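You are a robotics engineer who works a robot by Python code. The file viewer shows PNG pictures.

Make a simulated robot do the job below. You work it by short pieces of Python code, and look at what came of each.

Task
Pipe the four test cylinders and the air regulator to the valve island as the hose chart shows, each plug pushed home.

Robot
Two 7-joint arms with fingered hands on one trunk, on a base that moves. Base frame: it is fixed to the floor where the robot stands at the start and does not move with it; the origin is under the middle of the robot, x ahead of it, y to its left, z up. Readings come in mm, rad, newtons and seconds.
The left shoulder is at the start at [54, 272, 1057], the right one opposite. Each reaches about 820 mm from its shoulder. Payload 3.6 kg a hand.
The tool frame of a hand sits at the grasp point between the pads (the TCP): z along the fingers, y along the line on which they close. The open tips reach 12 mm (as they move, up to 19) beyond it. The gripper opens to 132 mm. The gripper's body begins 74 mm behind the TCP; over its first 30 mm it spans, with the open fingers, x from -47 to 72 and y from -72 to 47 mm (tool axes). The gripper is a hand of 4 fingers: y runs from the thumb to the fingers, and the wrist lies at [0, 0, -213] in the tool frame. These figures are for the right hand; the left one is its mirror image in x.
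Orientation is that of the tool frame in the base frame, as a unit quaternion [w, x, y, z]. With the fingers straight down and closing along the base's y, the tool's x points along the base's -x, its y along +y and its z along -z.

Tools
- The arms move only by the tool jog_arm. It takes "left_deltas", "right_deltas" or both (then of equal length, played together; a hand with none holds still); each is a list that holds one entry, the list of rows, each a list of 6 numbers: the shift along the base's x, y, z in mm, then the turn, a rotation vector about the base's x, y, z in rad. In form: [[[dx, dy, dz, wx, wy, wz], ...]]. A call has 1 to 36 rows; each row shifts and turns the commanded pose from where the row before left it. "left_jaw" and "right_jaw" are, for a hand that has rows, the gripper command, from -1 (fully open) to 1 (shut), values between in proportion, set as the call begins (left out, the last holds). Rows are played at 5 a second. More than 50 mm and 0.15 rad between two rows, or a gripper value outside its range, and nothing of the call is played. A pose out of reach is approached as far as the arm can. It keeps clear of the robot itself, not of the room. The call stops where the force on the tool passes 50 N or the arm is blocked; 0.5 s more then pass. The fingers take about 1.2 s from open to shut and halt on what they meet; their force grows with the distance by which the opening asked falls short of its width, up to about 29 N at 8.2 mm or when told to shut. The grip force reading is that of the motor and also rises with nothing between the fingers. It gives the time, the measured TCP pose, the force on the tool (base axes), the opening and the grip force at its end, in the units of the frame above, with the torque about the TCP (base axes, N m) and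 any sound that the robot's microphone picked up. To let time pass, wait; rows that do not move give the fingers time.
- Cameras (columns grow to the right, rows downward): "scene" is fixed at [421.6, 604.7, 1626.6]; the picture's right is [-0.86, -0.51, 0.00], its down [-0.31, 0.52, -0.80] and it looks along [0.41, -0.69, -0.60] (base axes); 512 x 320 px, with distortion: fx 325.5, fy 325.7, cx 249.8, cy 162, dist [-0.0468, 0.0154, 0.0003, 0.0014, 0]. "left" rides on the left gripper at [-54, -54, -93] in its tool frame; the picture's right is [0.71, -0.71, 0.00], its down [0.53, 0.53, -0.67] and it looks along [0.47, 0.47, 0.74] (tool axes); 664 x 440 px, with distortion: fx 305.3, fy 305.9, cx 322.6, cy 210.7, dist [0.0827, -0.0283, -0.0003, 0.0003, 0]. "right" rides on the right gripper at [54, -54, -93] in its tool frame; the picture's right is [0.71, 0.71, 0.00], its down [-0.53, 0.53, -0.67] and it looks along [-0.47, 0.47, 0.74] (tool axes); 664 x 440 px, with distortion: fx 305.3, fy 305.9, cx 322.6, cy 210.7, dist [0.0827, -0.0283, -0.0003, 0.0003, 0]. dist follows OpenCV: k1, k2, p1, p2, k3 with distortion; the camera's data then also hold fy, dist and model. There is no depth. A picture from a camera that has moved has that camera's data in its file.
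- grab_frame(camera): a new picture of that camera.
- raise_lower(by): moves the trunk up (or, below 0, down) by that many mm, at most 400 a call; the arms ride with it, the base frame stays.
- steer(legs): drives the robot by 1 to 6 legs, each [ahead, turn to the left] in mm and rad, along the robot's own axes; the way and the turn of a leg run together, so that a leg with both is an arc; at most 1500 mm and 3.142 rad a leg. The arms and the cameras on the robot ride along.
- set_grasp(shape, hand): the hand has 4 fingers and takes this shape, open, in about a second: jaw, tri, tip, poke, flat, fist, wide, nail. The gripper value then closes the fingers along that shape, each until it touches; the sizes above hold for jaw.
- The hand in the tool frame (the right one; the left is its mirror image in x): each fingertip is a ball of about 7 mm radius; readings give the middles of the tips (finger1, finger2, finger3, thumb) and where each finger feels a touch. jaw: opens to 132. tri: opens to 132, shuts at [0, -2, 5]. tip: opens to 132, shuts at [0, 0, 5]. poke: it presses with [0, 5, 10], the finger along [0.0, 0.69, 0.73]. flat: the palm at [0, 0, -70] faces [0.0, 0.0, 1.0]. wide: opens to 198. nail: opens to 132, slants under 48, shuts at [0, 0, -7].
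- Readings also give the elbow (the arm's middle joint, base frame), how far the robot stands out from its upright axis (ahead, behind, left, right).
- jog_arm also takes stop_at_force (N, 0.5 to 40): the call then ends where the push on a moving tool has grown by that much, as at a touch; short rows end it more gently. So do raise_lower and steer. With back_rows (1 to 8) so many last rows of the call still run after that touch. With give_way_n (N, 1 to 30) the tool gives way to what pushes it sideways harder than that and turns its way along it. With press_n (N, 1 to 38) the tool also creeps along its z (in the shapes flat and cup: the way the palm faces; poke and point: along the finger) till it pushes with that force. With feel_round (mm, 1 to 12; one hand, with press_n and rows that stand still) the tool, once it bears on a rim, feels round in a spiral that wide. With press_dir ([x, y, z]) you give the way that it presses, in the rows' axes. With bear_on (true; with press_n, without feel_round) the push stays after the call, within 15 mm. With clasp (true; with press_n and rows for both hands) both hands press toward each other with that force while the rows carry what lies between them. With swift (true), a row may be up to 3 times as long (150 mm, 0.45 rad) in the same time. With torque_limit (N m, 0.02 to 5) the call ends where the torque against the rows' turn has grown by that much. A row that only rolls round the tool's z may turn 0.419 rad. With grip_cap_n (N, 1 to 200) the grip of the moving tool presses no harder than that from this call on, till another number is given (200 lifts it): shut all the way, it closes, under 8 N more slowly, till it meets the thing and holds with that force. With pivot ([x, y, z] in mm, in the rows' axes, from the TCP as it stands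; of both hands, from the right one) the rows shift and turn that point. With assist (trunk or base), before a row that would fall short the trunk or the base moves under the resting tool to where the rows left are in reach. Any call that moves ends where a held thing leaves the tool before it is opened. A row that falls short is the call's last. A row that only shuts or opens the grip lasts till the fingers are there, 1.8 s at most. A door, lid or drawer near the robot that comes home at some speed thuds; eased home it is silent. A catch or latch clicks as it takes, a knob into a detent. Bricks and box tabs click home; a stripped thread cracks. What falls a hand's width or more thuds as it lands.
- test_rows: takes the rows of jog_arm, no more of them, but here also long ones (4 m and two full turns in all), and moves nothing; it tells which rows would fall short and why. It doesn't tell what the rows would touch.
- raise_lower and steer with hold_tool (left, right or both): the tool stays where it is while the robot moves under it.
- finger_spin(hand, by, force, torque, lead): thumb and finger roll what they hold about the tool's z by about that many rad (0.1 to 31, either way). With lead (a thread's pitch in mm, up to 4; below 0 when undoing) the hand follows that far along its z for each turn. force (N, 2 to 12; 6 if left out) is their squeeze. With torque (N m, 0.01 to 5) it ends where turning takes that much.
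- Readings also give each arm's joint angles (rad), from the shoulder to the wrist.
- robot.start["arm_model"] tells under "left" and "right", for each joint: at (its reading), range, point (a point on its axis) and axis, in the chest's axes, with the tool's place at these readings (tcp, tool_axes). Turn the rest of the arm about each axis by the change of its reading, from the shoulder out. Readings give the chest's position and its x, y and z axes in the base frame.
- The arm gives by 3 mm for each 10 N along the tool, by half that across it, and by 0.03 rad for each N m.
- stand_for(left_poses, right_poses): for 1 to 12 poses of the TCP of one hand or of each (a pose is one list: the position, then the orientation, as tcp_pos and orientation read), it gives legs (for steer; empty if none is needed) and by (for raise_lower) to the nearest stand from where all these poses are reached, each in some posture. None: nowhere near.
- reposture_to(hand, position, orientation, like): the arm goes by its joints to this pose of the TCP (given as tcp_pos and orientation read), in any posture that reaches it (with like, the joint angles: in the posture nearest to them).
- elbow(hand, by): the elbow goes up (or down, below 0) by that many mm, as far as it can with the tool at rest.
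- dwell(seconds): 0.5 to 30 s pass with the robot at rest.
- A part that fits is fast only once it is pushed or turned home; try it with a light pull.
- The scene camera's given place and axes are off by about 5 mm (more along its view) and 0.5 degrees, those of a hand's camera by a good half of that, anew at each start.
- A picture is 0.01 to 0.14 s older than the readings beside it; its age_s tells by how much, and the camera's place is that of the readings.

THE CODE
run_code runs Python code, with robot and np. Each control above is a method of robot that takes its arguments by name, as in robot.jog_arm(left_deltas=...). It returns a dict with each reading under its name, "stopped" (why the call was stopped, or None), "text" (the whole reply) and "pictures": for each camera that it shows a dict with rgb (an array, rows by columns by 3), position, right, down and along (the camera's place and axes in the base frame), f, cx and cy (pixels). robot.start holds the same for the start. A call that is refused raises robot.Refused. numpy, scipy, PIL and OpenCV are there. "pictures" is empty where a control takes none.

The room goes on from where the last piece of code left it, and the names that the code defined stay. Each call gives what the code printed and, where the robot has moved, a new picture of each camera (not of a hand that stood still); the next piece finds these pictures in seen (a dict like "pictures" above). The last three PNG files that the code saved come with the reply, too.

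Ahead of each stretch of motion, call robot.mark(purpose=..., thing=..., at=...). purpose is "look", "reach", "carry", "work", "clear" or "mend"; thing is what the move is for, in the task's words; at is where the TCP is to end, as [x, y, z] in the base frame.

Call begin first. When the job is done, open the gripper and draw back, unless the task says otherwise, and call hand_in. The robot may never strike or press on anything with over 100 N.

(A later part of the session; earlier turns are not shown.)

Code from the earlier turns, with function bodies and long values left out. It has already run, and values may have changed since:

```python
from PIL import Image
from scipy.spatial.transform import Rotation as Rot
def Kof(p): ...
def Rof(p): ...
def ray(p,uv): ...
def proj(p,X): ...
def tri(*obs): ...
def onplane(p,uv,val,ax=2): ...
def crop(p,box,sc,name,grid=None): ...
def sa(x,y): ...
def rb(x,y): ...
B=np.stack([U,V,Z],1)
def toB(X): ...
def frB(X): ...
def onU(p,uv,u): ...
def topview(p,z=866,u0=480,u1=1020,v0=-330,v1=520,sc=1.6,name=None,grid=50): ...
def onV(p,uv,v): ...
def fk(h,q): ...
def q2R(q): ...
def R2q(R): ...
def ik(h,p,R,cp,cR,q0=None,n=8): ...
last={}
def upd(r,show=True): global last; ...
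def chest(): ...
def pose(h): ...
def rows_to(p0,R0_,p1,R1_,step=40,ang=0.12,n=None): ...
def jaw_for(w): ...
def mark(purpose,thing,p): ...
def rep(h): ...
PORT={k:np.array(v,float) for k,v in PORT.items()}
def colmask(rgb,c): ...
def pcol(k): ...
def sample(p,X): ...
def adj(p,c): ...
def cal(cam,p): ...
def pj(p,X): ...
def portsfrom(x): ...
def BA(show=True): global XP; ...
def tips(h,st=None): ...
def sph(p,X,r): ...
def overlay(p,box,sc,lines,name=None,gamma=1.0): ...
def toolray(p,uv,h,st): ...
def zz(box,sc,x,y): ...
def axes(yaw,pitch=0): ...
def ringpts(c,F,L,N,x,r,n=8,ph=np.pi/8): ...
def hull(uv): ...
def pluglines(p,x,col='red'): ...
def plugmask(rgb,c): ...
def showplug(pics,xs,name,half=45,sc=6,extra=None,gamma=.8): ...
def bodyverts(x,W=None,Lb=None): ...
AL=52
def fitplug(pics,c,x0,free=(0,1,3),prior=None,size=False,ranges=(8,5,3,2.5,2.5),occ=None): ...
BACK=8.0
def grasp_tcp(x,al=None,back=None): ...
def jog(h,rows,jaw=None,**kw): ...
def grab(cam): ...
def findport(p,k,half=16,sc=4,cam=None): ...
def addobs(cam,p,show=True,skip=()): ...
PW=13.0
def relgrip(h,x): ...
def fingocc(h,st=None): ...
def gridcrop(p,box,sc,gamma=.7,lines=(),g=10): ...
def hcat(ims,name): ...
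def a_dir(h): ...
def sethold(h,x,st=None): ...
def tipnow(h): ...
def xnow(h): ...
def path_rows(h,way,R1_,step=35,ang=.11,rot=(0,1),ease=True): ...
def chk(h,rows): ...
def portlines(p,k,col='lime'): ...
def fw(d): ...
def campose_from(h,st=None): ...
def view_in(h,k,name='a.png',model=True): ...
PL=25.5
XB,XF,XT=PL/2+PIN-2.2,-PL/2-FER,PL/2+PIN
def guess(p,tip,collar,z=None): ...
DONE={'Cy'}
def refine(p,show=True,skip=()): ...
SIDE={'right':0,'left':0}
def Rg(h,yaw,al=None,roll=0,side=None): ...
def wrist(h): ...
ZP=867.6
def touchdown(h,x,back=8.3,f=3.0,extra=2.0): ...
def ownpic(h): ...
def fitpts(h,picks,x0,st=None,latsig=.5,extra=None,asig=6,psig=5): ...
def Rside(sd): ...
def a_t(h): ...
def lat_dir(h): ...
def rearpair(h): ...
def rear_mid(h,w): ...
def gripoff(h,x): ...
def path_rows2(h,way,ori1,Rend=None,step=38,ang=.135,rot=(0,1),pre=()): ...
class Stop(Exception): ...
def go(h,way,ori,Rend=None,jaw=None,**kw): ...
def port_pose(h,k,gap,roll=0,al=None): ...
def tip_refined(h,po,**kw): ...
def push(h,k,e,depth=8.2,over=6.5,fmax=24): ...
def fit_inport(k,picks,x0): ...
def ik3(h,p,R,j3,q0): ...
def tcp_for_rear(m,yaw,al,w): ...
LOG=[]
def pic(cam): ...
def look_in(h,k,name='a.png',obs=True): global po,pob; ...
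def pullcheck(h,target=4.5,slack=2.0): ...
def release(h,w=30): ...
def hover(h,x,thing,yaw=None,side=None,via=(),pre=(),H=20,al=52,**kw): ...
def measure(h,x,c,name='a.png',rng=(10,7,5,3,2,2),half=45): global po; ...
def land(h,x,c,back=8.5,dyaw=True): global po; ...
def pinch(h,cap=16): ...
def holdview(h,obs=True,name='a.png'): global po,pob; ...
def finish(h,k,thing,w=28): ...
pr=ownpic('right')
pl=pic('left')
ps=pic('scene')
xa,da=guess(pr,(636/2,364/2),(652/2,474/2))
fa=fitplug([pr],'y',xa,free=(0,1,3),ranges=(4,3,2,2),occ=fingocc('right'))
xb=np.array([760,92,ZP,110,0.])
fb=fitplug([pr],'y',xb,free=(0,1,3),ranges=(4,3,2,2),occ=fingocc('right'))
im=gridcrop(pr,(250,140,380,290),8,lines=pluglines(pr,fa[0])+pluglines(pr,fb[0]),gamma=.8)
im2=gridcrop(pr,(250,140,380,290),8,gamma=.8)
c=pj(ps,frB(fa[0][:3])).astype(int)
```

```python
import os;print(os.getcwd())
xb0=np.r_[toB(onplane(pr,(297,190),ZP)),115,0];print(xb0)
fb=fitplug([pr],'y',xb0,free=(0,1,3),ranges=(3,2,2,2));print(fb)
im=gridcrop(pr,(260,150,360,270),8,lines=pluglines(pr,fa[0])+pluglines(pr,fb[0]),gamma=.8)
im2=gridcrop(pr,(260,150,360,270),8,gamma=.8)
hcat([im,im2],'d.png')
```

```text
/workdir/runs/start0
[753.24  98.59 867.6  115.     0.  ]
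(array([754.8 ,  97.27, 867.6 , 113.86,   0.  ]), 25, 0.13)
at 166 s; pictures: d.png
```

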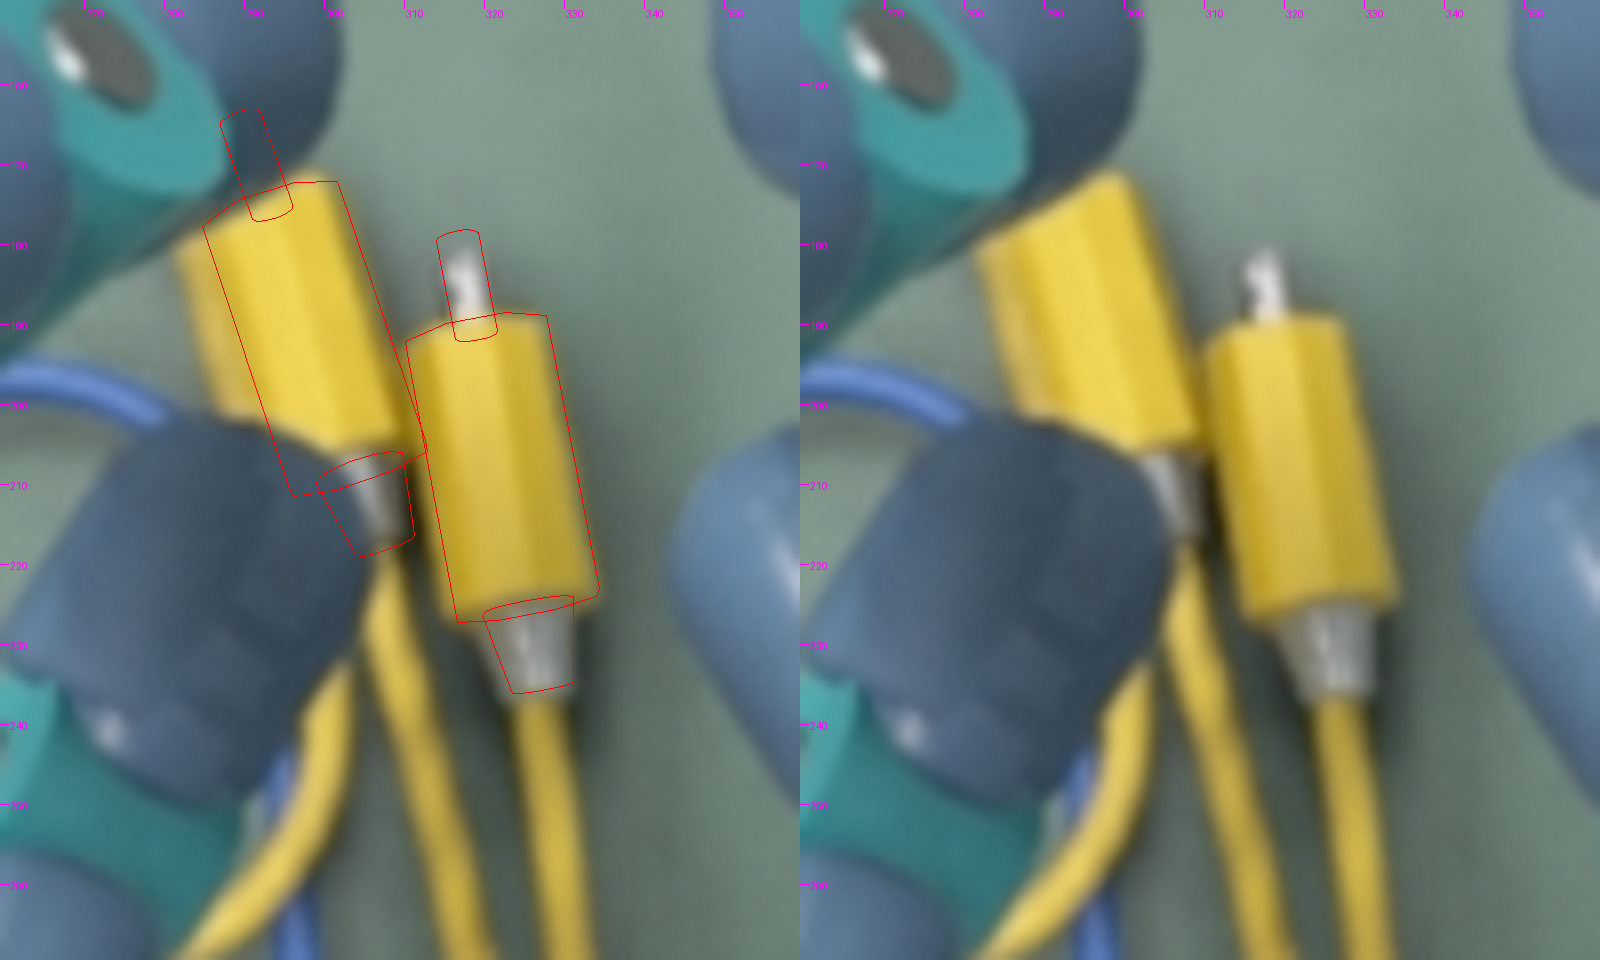

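```python
h='right';x=fa[0].copy()
def vhover(h,x,thing,H=12,back=8.0,w=12,via=(),side=None,**kw):
    F,L,N=axes(x[3]);m=np.array([x[0],x[1],ZP+9.9])-back*F;g=tcp_for_rear(m,x[3],52,w);mark('reach',thing,g)
    return go(h,list(via)+[g+[0,0,H]],[x[3],52,0,SIDE[h] if side is None else side],jaw=jaw_for(w),**kw)
vhover(h,x,'yellow hose plug (for cylinder D)')
po=ownpic(h);f=fitplug([po],'y',x,free=(0,1,3),ranges=(5,3,2,2),occ=fingocc(h));print(f);relgrip(h,f[0]);relgrip(h,x)
showplug([po],[f[0]],'a.png',half=45,extra=lambda p:[(sph(p,X,7),'white') for X in tips(h)])
```

```text
2 rows
t 166.5 stopped None
right tcp [774.75  82.07 900.3 ] F [ 0.12  0.34 -0.4 ] w 15.7 ff 12.3 q [ 1.69  0.33 -2.37  1.05 -2.59 -0.9   0.21]
err [0.15 1.47 0.48] [ 0.15 -0.3   0.35]
(array([772.92,  86.65, 867.6 , 105.51,   0.  ]), 0, 9)
tips rel plug (along,left,up)
 [[ 1.44 -7.27 36.43]
 [-6.85 -6.95 27.11]
 [-6.63  3.67 27.73]
 [ 2.16  7.02 36.08]]
tips rel plug (along,left,up)
 [[ 1.44 -7.27 36.43]
 [-6.85 -6.95 27.11]
 [-6.63  3.67 27.73]
 [ 2.16  7.02 36.08]]
at 167 s; pictures: scene, right, a.png
```

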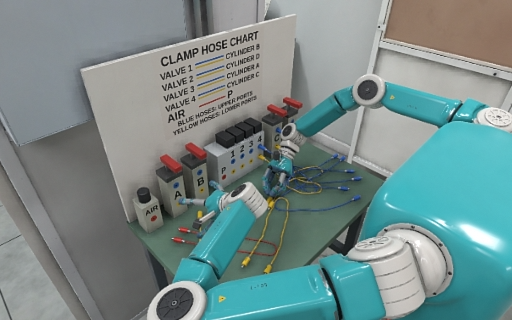

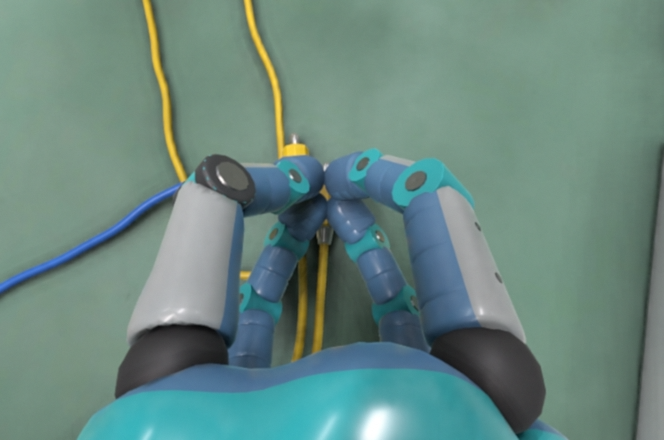

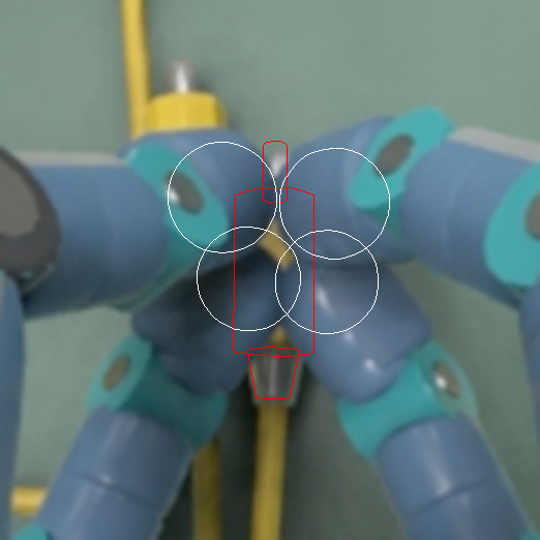

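```python
r=grab('right');print(r['text'])
print(jaw_for(12))
```

```text
taken
0.8181818181818181
at 167 s; pictures: none, as the robot has not moved
```

```python
print(last['text'])
r=upd(robot.dwell(seconds=.5));rep(h);print(last[h+'_fingertips']);relgrip(h,x)
```

```text
time_s: 166.5
left_tcp_pos: [847.8, 114.6, 986.8]
left_orientation: [-0.111, 0.785, -0.451, 0.409]
left_wrist_force: [-0.6, -0.7, 0.4]
left_torque: [0.0, -0.04, 0.01]
left_grip_width: 132.0
left_finger_force: 0.0
left_shape: jaw
left_fingertips: [[-73.5, -0.1, 5.2], [-0.3, 72.3, 4.6], [73.0, -0.6, 4.9], [-0.2, -73.0, 5.3]]
left_joint angles: [0.885, 1.107, -0.99, 2.203, 0.469, -1.314, -1.025]
left_elbow: [637.2, 439.8, 1126.8]
right_tcp_pos: [769.8, -119.9, 900.3]
right_orientation: [-0.406, 0.827, 0.352, 0.167]
right_wrist_force: [0.2, 0.3, -0.4]
right_torque: [-0.01, 0.02, 0.0]
right_grip_width: 15.7
right_finger_force: 12.3
right_shape: jaw
right_fingertips: [[9.6, 0.0, 2.7], [0.5, 8.5, 1.9], [-6.5, 0.5, 1.7], [-0.3, -10.3, 3.5]]
right_joint angles: [1.693, 0.326, -2.372, 1.049, -2.588, -0.901, 0.211]
right_elbow: [560.4, -343.7, 1222.4]
right joints allow a turn about the tool's z of: [2.793, -3.316]
trunk travel left (down, up): [-470.0, 206.0]
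robot x, y, heading: [280.5, -0.7, -0.254]
stands out: [600.0, 261.0, 585.0, 343.0]
chest position: [285.2, -3.3, 1193.3]
chest axes: [[0.9666, -0.2556, -0.0168], [0.2557, 0.9668, 0.0001], [0.0162, -0.0044, 0.9999]]
t 167.0 stopped None
right tcp [774.99  81.93 900.4 ] F [-0.41 -0.42  1.1 ] w 11.1 ff 0.0 q [ 1.69  0.33 -2.37  1.05 -2.59 -0.9   0.21]
[[10.2, -0.1, 4.4], [-0.3, 10.1, 5.0], [-10.1, 0.4, 3.8], [0.6, -11.6, 4.7]]
tips rel plug (along,left,up)
 [[ 2.89 -7.81 35.87]
 [-5.66 -7.73 23.97]
 [-6.73  6.06 24.57]
 [ 3.87  7.12 36.65]]
at 167 s; pictures: scene, right
```

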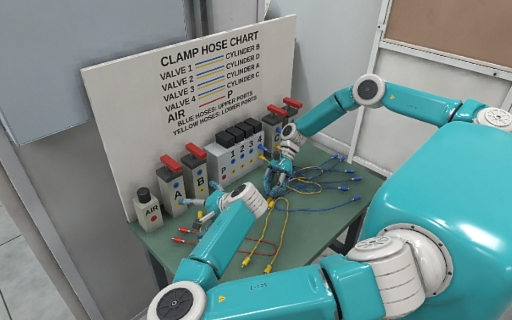

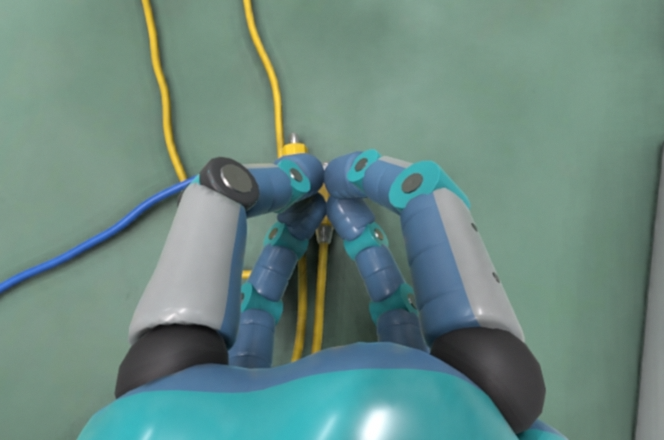

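```python
seenw=set()
for cam,p,st,dn in LOG:
    k=(st['time_s'])
    if k in seenw or 'right_fingertips' not in st:continue
    seenw.add(k);T=np.array(st['right_fingertips']);print(k,st['right_grip_width'],st['right_finger_force'],np.round(np.hypot(T[:,0],T[:,1]),1),T[:,2])
```

```text
130.5 6.1 15.9 [ 7.2 15.9 13.3  1.9] [4.5 3.4 3.7 3.3]
134.0 6.0 11.5 [ 7.2 15.9 13.3  1.9] [4.5 3.4 3.7 3.3]
136.1 6.8 16.2 [ 7.2 15.9 13.3  0.5] [4.5 3.4 3.7 2.2]
140.6 30.2 0.0 [21.1 22.6 22.3 21. ] [5.4 4.7 4.4 4.9]
149.5 6.2 11.7 [ 7.2 16.7 14.1  1.9] [5.1 4.1 4.  3.1]
152.6 6.1 11.1 [ 7.2 14.7 14.1  1.5] [5.1 4.8 4.  2.3]
155.4 6.2 11.0 [ 7.2 14.7 14.1  1.5] [5.1 4.8 4.  2.3]
157.5 5.4 16.2 [ 7.2 14.7 13.1  0.4] [5.1 4.8 3.8 2.2]
165.5 30.1 0.0 [21.8 20.8 21.5 22.4] [4.7 5.4 6.  5.4]
at 167 s; pictures: none, as the robot has not moved
```

```python
F,L,N=axes(x[3])
mark('work','yellow hose plug, slide it clear of its twin',pose(h)[0]-16*L-[0,0,13])
r=jog(h,[fw(.6*L-1.2*F+[0,0,-8])]+[fw([0,0,-2])]*2+[fw([0,0,-1.2])]*3,stop_at_force=2.0);relgrip(h,x)
```

```text
t 168.8 stopped stopped in row 6 (right hand): the force on the tool changed by as much as was asked; the commanded pose now lies on the row's line, as far along as the tool got
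right tcp [773.47  79.87 887.7 ] F [-0.08  0.29  2.7 ] w 11.3 ff 0.0 q [ 1.66  0.31 -2.37  1.02 -2.59 -0.9   0.2 ]
   right_touch: [-, [-5.2, 10.7, 13.4], [-11.4, 4.0, 13.7], -]
tips rel plug (along,left,up)
 [[ 2.38 -6.5  23.42]
 [-8.14 -8.19  9.76]
 [-8.23 10.4   9.19]
 [ 2.56 10.55 23.2 ]]
at 169 s; pictures: scene, right
```

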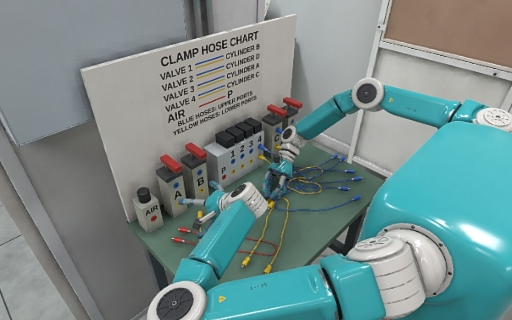

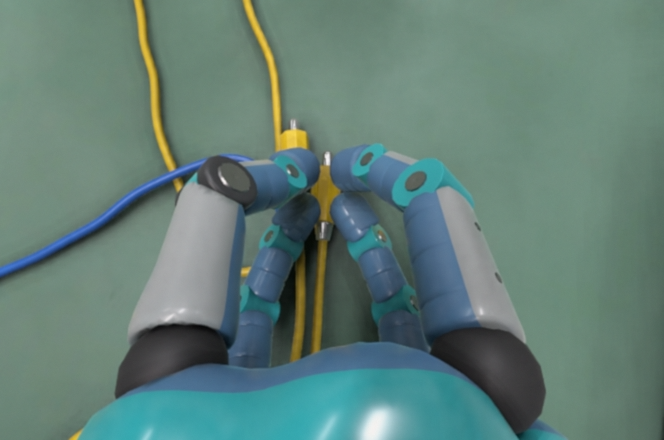

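```python
r=jog(h,[fw(-4*L),fw(-7*L),fw(-6*L)]);x[:3]+=-16*L
po=ownpic(h);f=fitplug([po],'y',x,free=(0,1,3),ranges=(4,3,2,2),occ=fingocc(h));print(f);relgrip(h,x)
showplug([po],[x],'a.png',half=45,extra=lambda p:[(sph(p,X,7),'white') for X in tips(h)])
```

```text
t 169.8 stopped None
right tcp [789.98  83.54 887.4 ] F [-0.38 -0.52  3.3 ] w 11.0 ff 0.1 q [ 1.63  0.26 -2.39  0.88 -2.6  -0.98  0.25]
   right_touch: [-, [-3.9, 12.1, 13.7], [-9.8, 4.2, 11.6], -]
(array([788.33,  90.93, 867.6 , 105.51,   0.  ]), 0, 9)
tips rel plug (along,left,up)
 [[ 1.49 -7.41 23.11]
 [-9.05 -9.08  9.46]
 [-9.8   7.75 10.44]
 [ 1.7   9.64 22.89]]
at 170 s; pictures: scene, right, a.png
```

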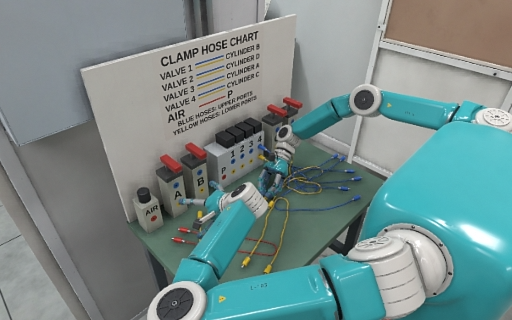

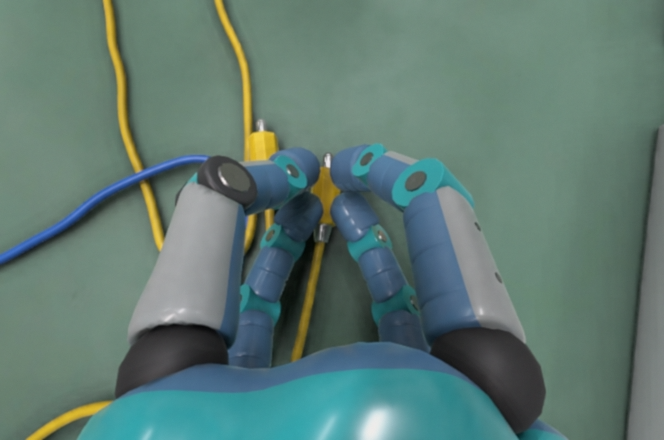

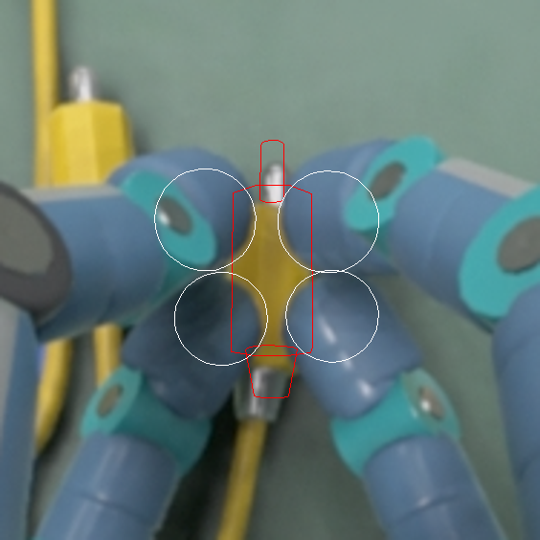

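```python
x,d=guess(po,(327.5,153),(323.2,241.5));print(x,d)
g=grasp_tcp(x,al=52,back=8.5);p,R=pose(h);print(g-p)
mark('reach','yellow hose plug (for cylinder D)',g)
d=g-p;d[2]=0
r=jog(h,[fw(d*.5),fw(d*.5),np.zeros(6)],jaw=jaw_for(30))
x=measure(h,x,'y',rng=(4,3,2,2));relgrip(h,x)
```

```text
[788.98  87.28 867.6  103.12   0.  ] 42.68842811744691
[-0.04 -0.4  -4.74]
t 171.2 stopped None
right tcp [790.39  83.55 887.  ] F [-0.17  0.26 -0.8 ] w 29.7 ff 0.1 q [ 1.63  0.27 -2.39  0.88 -2.6  -0.97  0.25]
plug (array([788.63,  87.5 , 867.6 ,  97.81,   0.  ]), 60, 0.44) offset [-8.48 -1.89  5.68] hand yaw 105.50728984427111
tips rel plug (along,left,up)
 [[ 11.51 -15.11  28.78]
 [ -8.01 -18.03   4.99]
 [-12.96  14.18   2.92]
 [  8.47  16.02  28.14]]
at 171 s; pictures: scene, right, a.png
```

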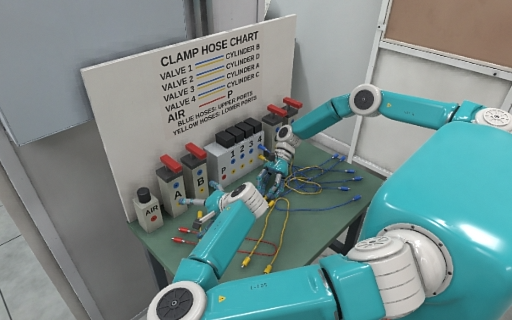

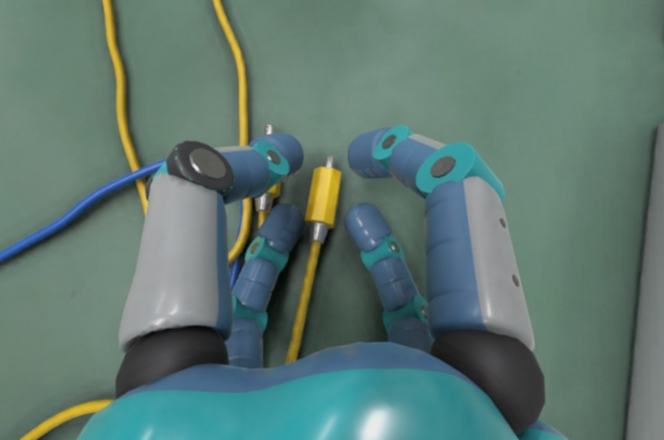

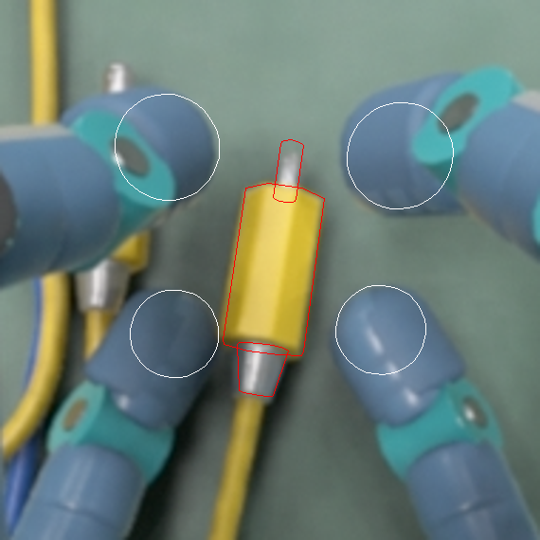

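```python
x,ok=land(h,x,'y');print(ok)
if ok:
    pinch(h);holdview(h,obs=False)
```

```text
t 173.3 stopped stopped in row 6 (right hand): the force on the tool changed by as much as was asked; the commanded pose now lies on the row's line, as far along as the tool got
right tcp [790.09  84.29 885.4 ] F [ 0.71 -0.33  0.9 ] w 28.9 ff 0.1 q [ 1.66  0.33 -2.36  1.06 -2.53 -0.78  0.23]
plug (array([788.32,  88.77, 867.6 ,  96.44,   0.  ]), 59, 0.37) offset [-9.05 -1.33  4.09] height 2.7818908312879103
False
at 173 s; pictures: scene, right, b.png
```

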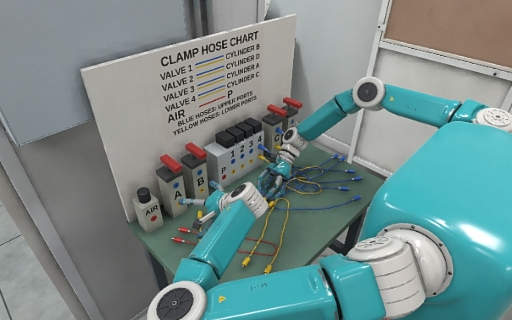

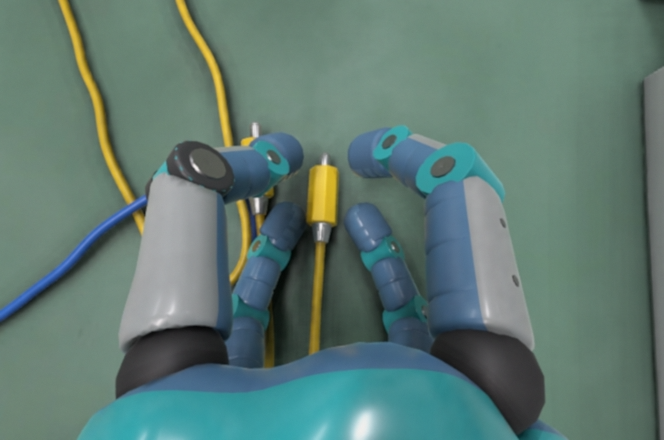

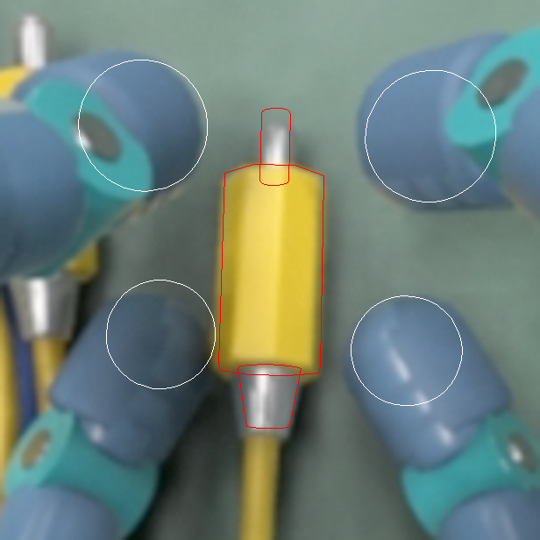

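```python
F,L,N=axes(x[3])
r=jog(h,[fw(1.2*L+.4*F+[0,0,-1.2]),fw([0,0,-1]),np.zeros(6)]);relgrip(h,x);print(gripoff(h,x)[:2])
```

```text
t 175.0 stopped None
right tcp [789.29  84.6  882.8 ] F [ 0.9  -0.28  4.  ] w 29.6 ff 0.2 q [ 1.66  0.33 -2.36  1.07 -2.52 -0.78  0.23]
tips rel plug (along,left,up)
 [[  9.72 -16.18  24.44]
 [-10.07 -16.65   0.69]
 [ -9.48  12.64   0.66]
 [ 10.32  15.1   24.01]]
(array([-8.66, -0.57,  1.49]), array([-9.84, -0.59, -0.01]))
at 175 s; pictures: scene
```

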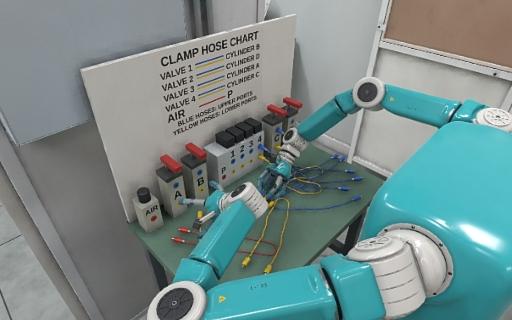

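```python
def pinch(h,cap=16,dn=2.1):
    r=jog(h,[fw([0,0,-dn/3])]*3+[np.zeros(6)]*5,jaw=1,grip_cap_n=cap);print(last[h+'_fingertips']);return r
mark('reach','yellow hose plug (for cylinder D)',pose(h)[0])
pinch(h,dn=1.3);holdview(h,obs=False)
for roll in(-22,0,22):
    tp,tR=port_pose(h,'Dy',9,roll=roll);q,e,el=ik(h,frB(tp),B@tR,*chest(),q0=np.array(last[h+'_joint angles']),n=1);print(roll,tp,q,e,toB(el))
```

```text
t 177.7 stopped None
right tcp [788.19  85.23 881.9 ] F [ 0.06 -0.61  3.6 ] w 0.3 ff 16.2 q [ 1.65  0.33 -2.35  1.06 -2.52 -0.77  0.22]
   right_touch: [-, [-1.6, 14.6, 4.8], [-11.4, 3.2, 4.5], -]
[[7.2, 1.3, 8.3], [0.2, 16.3, 4.4], [-13.3, -0.2, 4.3], [-0.6, -2.1, 5.3]]
-22 [ 899.64 -211.21  922.88] [ 0.96  1.39 -1.4   1.84 -2.81  1.02  0.55] 0.02305050816915426 [ 565.25 -355.16 1189.21]
0 [ 899.64 -216.22  923.9 ] [ 1.37  1.48 -1.99  1.81  0.19 -0.57 -1.99] 0.014676366505647513 [ 563.74 -352.38 1251.7 ]
22 [ 899.64 -221.24  922.97] [ 1.03  1.56 -1.63  1.71 -0.19 -0.24 -1.47] 0.004136134604954688 [ 533.12 -379.78 1225.65]
at 178 s; pictures: scene, right, a.png
```

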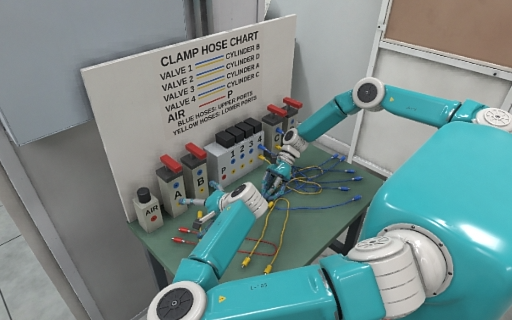

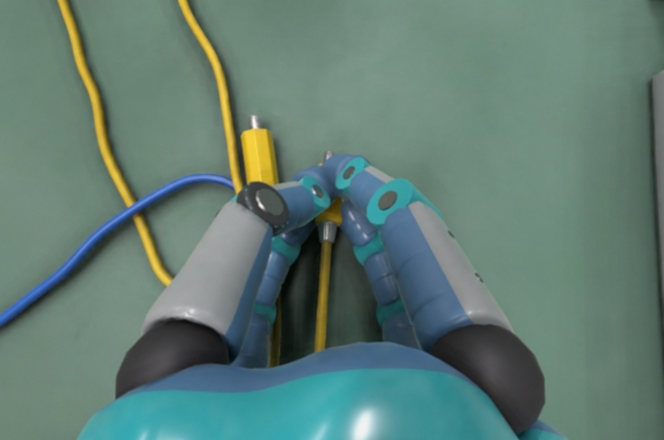

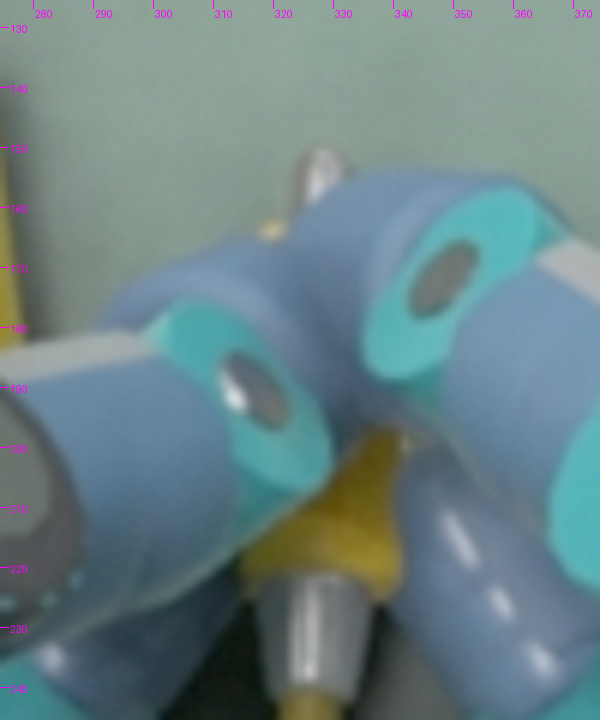

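```python
xh,res=fitpts(h,[(po,XT,(328.6,150),.7),(po,XF,(326,241.5),.7),(po,-PL/2,(326.5,223),1.5)],x,asig=3,psig=2);print(xh,res)
sethold(h,xh)
def carry_rows(h,k,via,roll,gap=10,pre=([0,0,6],[0,0,12]),**kw):
    tp,tR=port_pose(h,k,gap,roll=roll)
    rows=path_rows2(h,list(via)+[tp-[30,0,-3],tp],[0,52,roll,SIDE[h]],tR,pre=pre,**kw)
    t=robot.test_rows(**{h+'_deltas':[[list(map(float,r)) for r in rows]]})['text'];print(roll,len(rows),t[:600]);return rows
via=[[775,50,945],[760,-70,975],[790,-190,955]]
for roll in(-28,-22,22):carry_rows(h,'Dy',via,roll,rot=(0,.85))
```

```text
[788.56  88.76 867.51  96.2   -0.5 ] [ 0.03 -0.1   0.09 -0.33  0.02  0.93  0.23 -0.08 -0.17  0.12 -0.   -0.05]
held tip [ 4.04 -2.07 29.22] axis [ 0.45 -0.41  0.79]
-28 19 right hand would fall short: row 14, 15, 16 (row 14: joint 5 at its end (1 is at the shoulder); short by 19.0 mm and 0.122 rad; another posture of the arm reaches the last pose; with assist the robot looks for a place from which the rows are in reach)
right fingertips at the last pose, as now bent (base frame): [[822.0, -441.0, 922.0], [808.0, -448.0, 916.0], [813.0, -430.0, 908.0], [819.0, -435.0, 919.0]]
-22 19 right hand would fall short: row 14, 15 (row 14: joint 5 at its end (1 is at the shoulder); short by 4.0 mm and 0.017 rad; another posture of the arm reaches the last pose; with assist the robot looks for a place from which the rows are in reach)
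right fingertips at the last pose, as now bent (base frame): [[822.0, -442.0, 922.0], [808.0, -449.0, 915.0], [813.0, -430.0, 909.0], [819.0, -436.0, 919.0]]
22 19 every row is in reach
right fingertips at the last pose, as now bent (base frame): [[819.0, -452.0, 920.0], [807.0, -451.0, 907.0], [812.0, -433.0, 917.0], [816.0, -445.0, 921.0]]
at 178 s; pictures: scene
```

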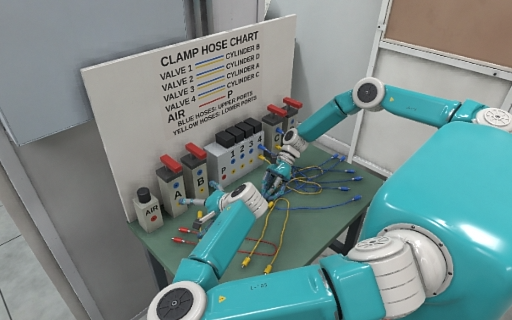

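```python
def carry(h,k,via,roll,thing,gap=10,pre=([0,0,6],[0,0,12]),al=52,**kw):
    tp,tR=port_pose(h,k,gap,roll=roll,al=al);mark('carry',thing,tp)
    return go(h,list(via)+[tp-[30,0,-3],tp],[0,al,roll,SIDE[h]],tR,pre=pre,**kw)
carry(h,'Dy',via,22,'yellow hose plug to cylinder D lower port',rot=(0,.85))
look_in(h,'Dy')
```

```text
19 rows
t 182.1 stopped None
right tcp [ 899.61 -221.53  922.5 ] F [-0.32  0.43 -0.2 ] w 0.2 ff 15.7 q [ 0.88  1.07 -1.12  1.65 -2.63  0.52  0.66]
   right_touch: [-, [-2.9, 13.2, 5.3], [-10.7, 3.3, 5.0], -]
err [ 1.37 -0.47 -1.6 ] [ 0.19 -0.12  0.02]
model tip-port [-8.6  -0.41 -1.53] angles [0.02 0.12] [[7.2, 1.3, 8.3], [0.2, 16.3, 4.4], [-13.3, -0.2, 4.3], [0.1, 0.7, 5.5]]
refined by ['Ay', 'Ab', 'By', 'Bb', 'P', '1y', '1b', '2y', '2b', '3y', '3b'] [-0.01  0.09 -0.04] [ 0.02 -0.18 -0.22]
at 182 s; pictures: scene, right, a.png
```

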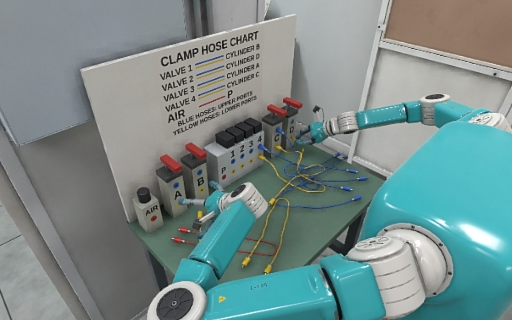

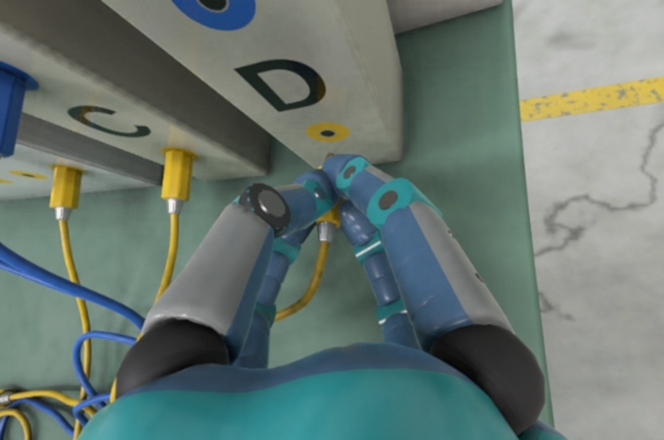

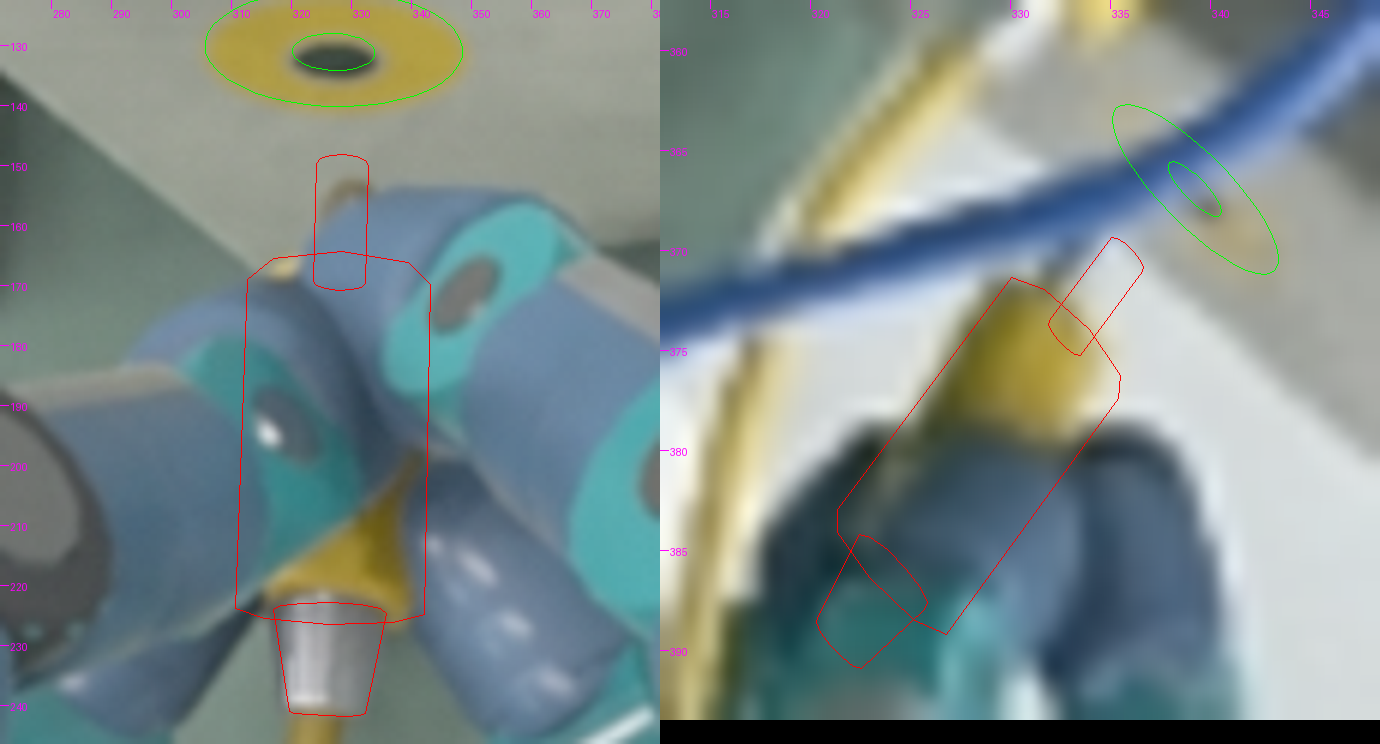

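```python
x0=xnow(h)
xh,res=fitpts(h,[(po,XT,(328.9,152.6),.5),(po,XF,(325.8,241.3),.5),(po,-PL/2,(326.3,223.5),1.5),(pob,PL/2,(331.8,373.3),.6)],x0,asig=10,psig=1.2);print(x0,xh,res)
c=(330,376);hf=14
hcat([gridcrop(pob,(c[0]-hf,c[1]-hf,c[0]+hf,c[1]+hf),24,g=5,gamma=1),gridcrop(pob,(c[0]-hf,c[1]-hf,c[0]+hf,c[1]+hf),24,g=5,gamma=1,lines=pluglines(pob,xh)+[(sph(pob,X,7),'white') for X in tips(h)])],'a.png')
hcat([gridcrop(po,(295,120,365,250),7,gamma=.8),gridcrop(po,(295,120,365,250),7,gamma=.8,lines=pluglines(po,xh))],'b.png')
ps=pic('scene');c=pj(ps,frB(xh[:3])).astype(int);gridcrop(ps,(c[0]-18,c[1]-14,c[0]+18,c[1]+14),24,g=5,lines=pluglines(ps,xh)+portlines(ps,'Dy')).save('c.png')
```

```text
[ 903.23 -216.76  908.94    0.02    0.12] [ 903.11 -216.5   908.22    1.57   -4.8 ] [ 0.03  0.03  0.06 -0.32  0.07  0.62  0.23  0.61  0.27  0.15 -0.49 -0.1   0.21 -0.6 ]
at 185 s; pictures: a.png, b.png, c.png
```

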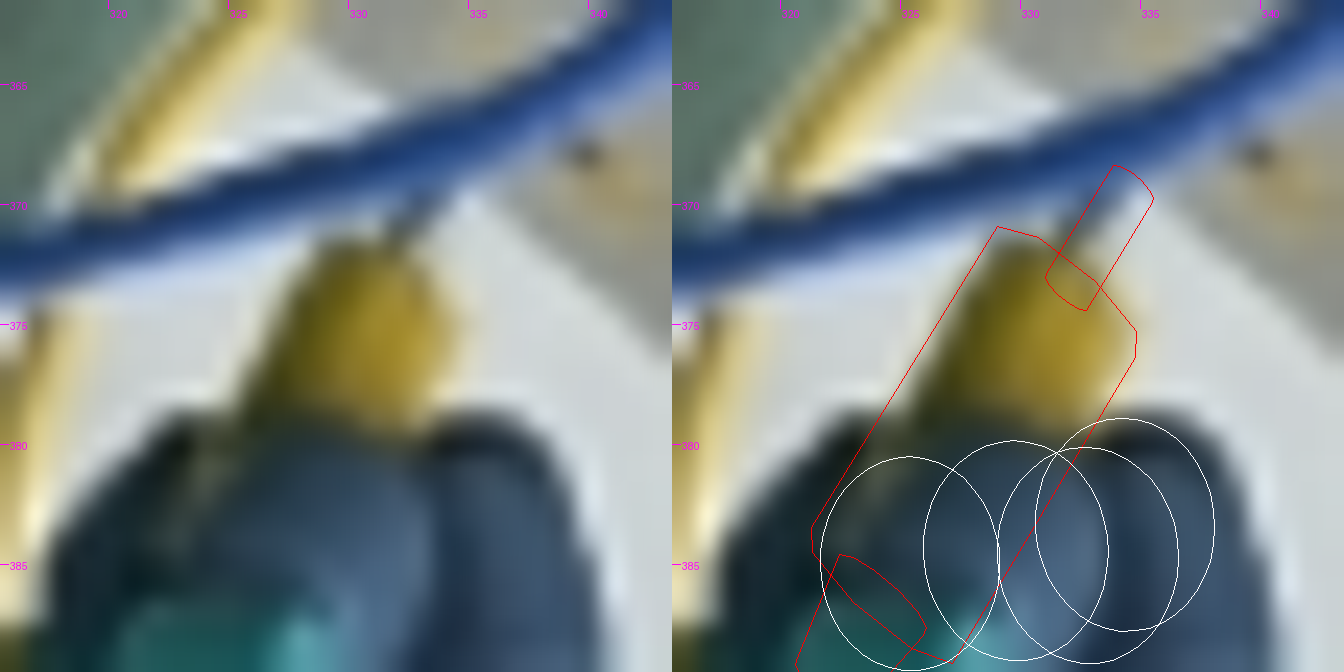

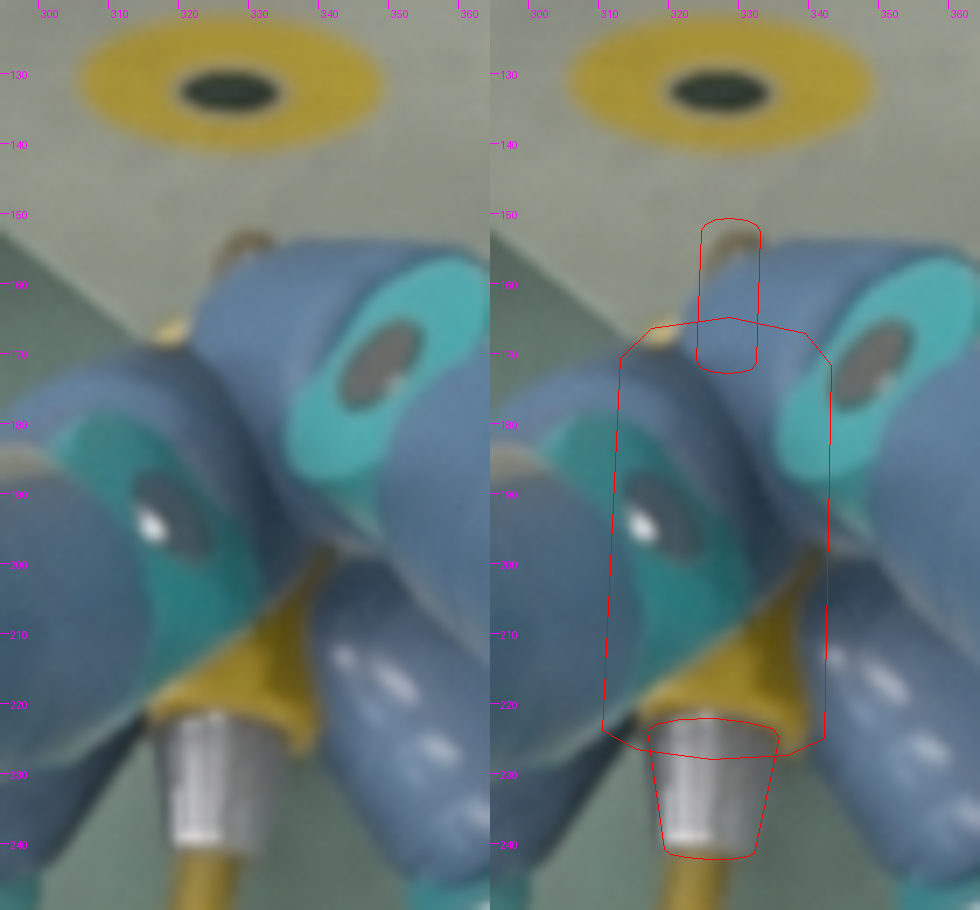

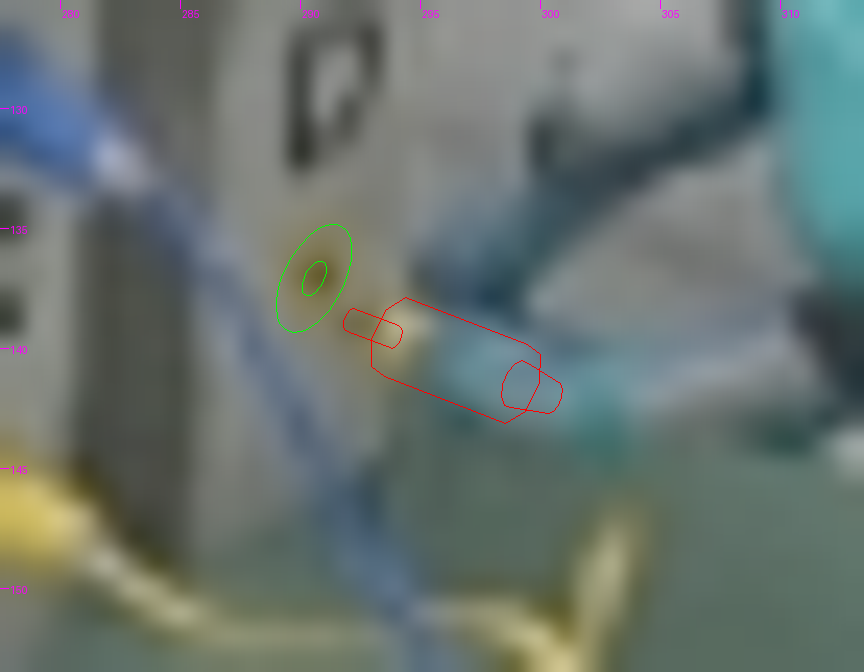

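```python
sethold(h,xh)
tp,tR=port_pose(h,'Dy',5.5,roll=22)
tr=tip_refined(h,po);bias=tr-tipnow(h)[0];print('bias',bias)
def fine(h,tp,tR,n=2):
    p,R=pose(h);w=Rot.from_matrix(tR@R.T).as_rotvec();return jog(h,[np.r_[frB((tp-p)/n),frB(w/n)]]*n)
fine(h,tp-bias*[0,1,1],tR)
look_in(h,'Dy');print(PORT['Dy']-tip_refined(h,po))
```

```text
held tip [ 2.54 -0.28 30.73] axis [ 0.4  -0.35  0.84]
refined by ['Dy'] [ 0.04 -0.02 -0.01] [-0.13 -0.26 -0.06]
bias [0.33 0.12 0.21]
t 185.8 stopped None
right tcp [ 900.24 -221.16  924.6 ] F [0.05 0.22 0.6 ] w 0.2 ff 15.6 q [ 0.79  1.04 -1.02  1.67 -2.81  0.55  0.73]
   right_touch: [-, [-3.2, 14.5, 6.0], [-11.1, 3.0, 6.7], -]
model tip-port [-6.81  0.04  0.08] angles [ 0.01 -0.09] [[7.2, 1.3, 8.3], [0.2, 16.3, 4.4], [-11.9, 0.1, 2.5], [-0.2, -0.2, 4.5]]
refined by ['Ay', 'Ab', 'By', 'Bb', 'P', '1y', '1b', '2y', '2b', '3y', '3b'] [-0.01  0.09 -0.04] [-0.   -0.2  -0.27]
refined by ['Dy'] [0.12 0.04 0.01] [ 0.27 -1.07 -0.14]
[ 5.53  0.48 -0.48]
at 186 s; pictures: scene, right, a.png
```

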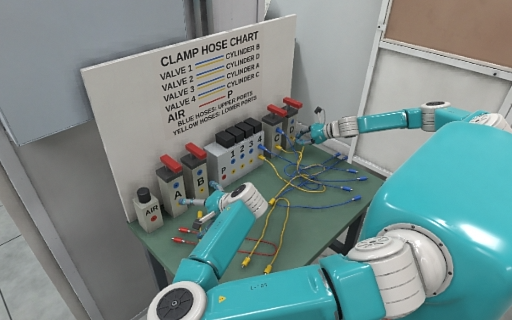

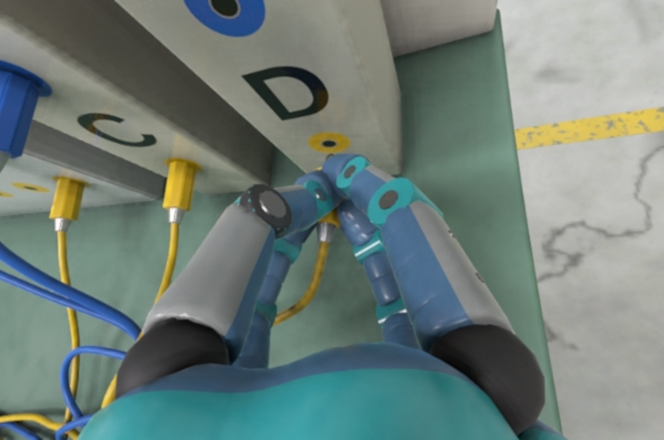

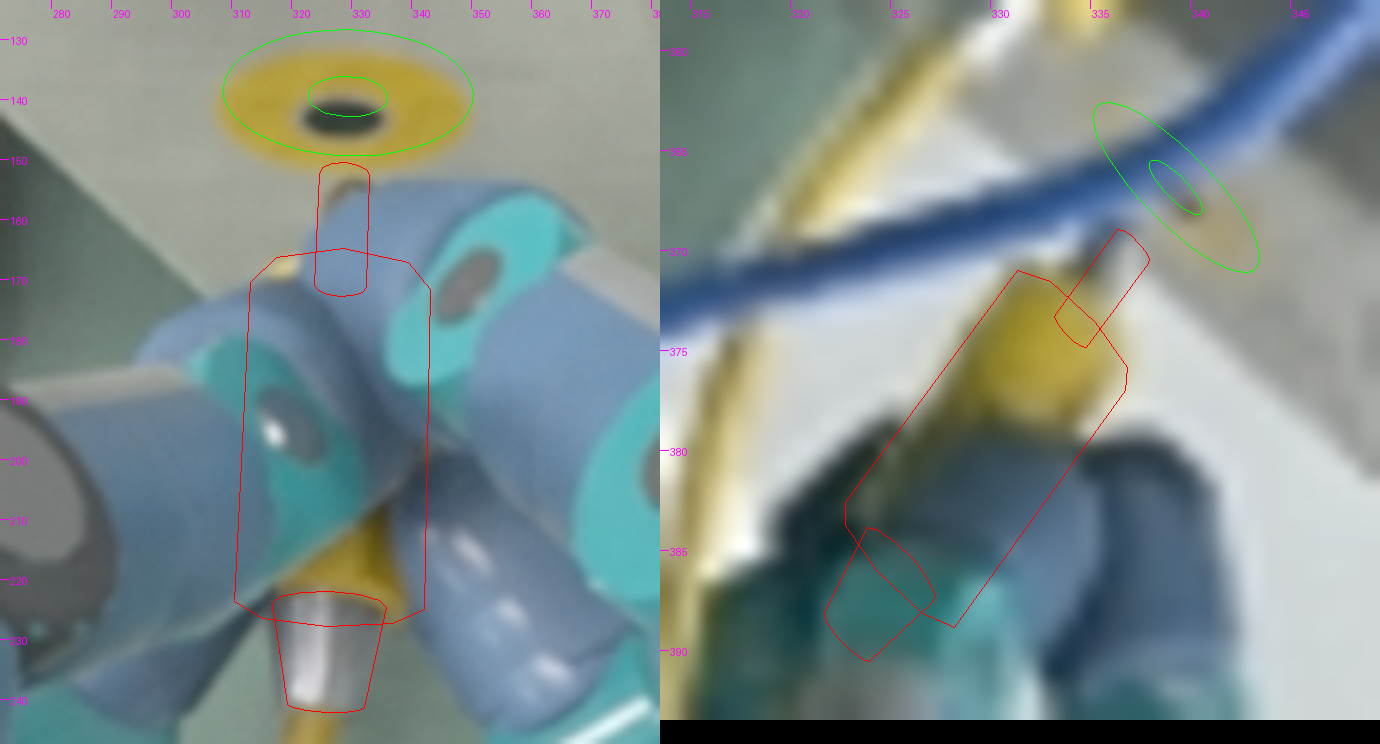

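```python
push(h,'Dy',np.array([5.5,.4,.3]),over=8.5,fmax=22);look_in(h,'Dy')
```

```text
t 188.2 stopped None
right tcp [ 916.95 -220.95  924.  ] F [-15.28  -0.13   2.3 ] w 0.2 ff 15.5 q [ 0.8   0.99 -0.99  1.58 -2.72  0.53  0.61]
   right_touch: [-, [-2.9, 13.1, 6.6], [-10.5, 2.7, 7.5], -]
   heard: snap
tip-port [ 9.77  0.46 -0.71] torque [0.11, 0.14, 0.06] [[7.2, 1.3, 8.3], [0.2, 16.3, 4.4], [-11.9, 0.1, 2.5], [-0.1, 1.1, 4.1]]
model tip-port [ 9.77  0.46 -0.71] angles [ 0.45 -0.49] [[7.2, 1.3, 8.3], [0.2, 16.3, 4.4], [-11.9, 0.1, 2.5], [-0.1, 1.1, 4.1]]
refined by ['Ay', 'Ab', 'By', 'Bb', 'P', '1y', '1b', '2y', '2b', '3y', '3b'] [ 0.03  0.02 -0.17] [-0.37 -0.28 -0.07]
at 188 s; pictures: scene, right, a.png
```

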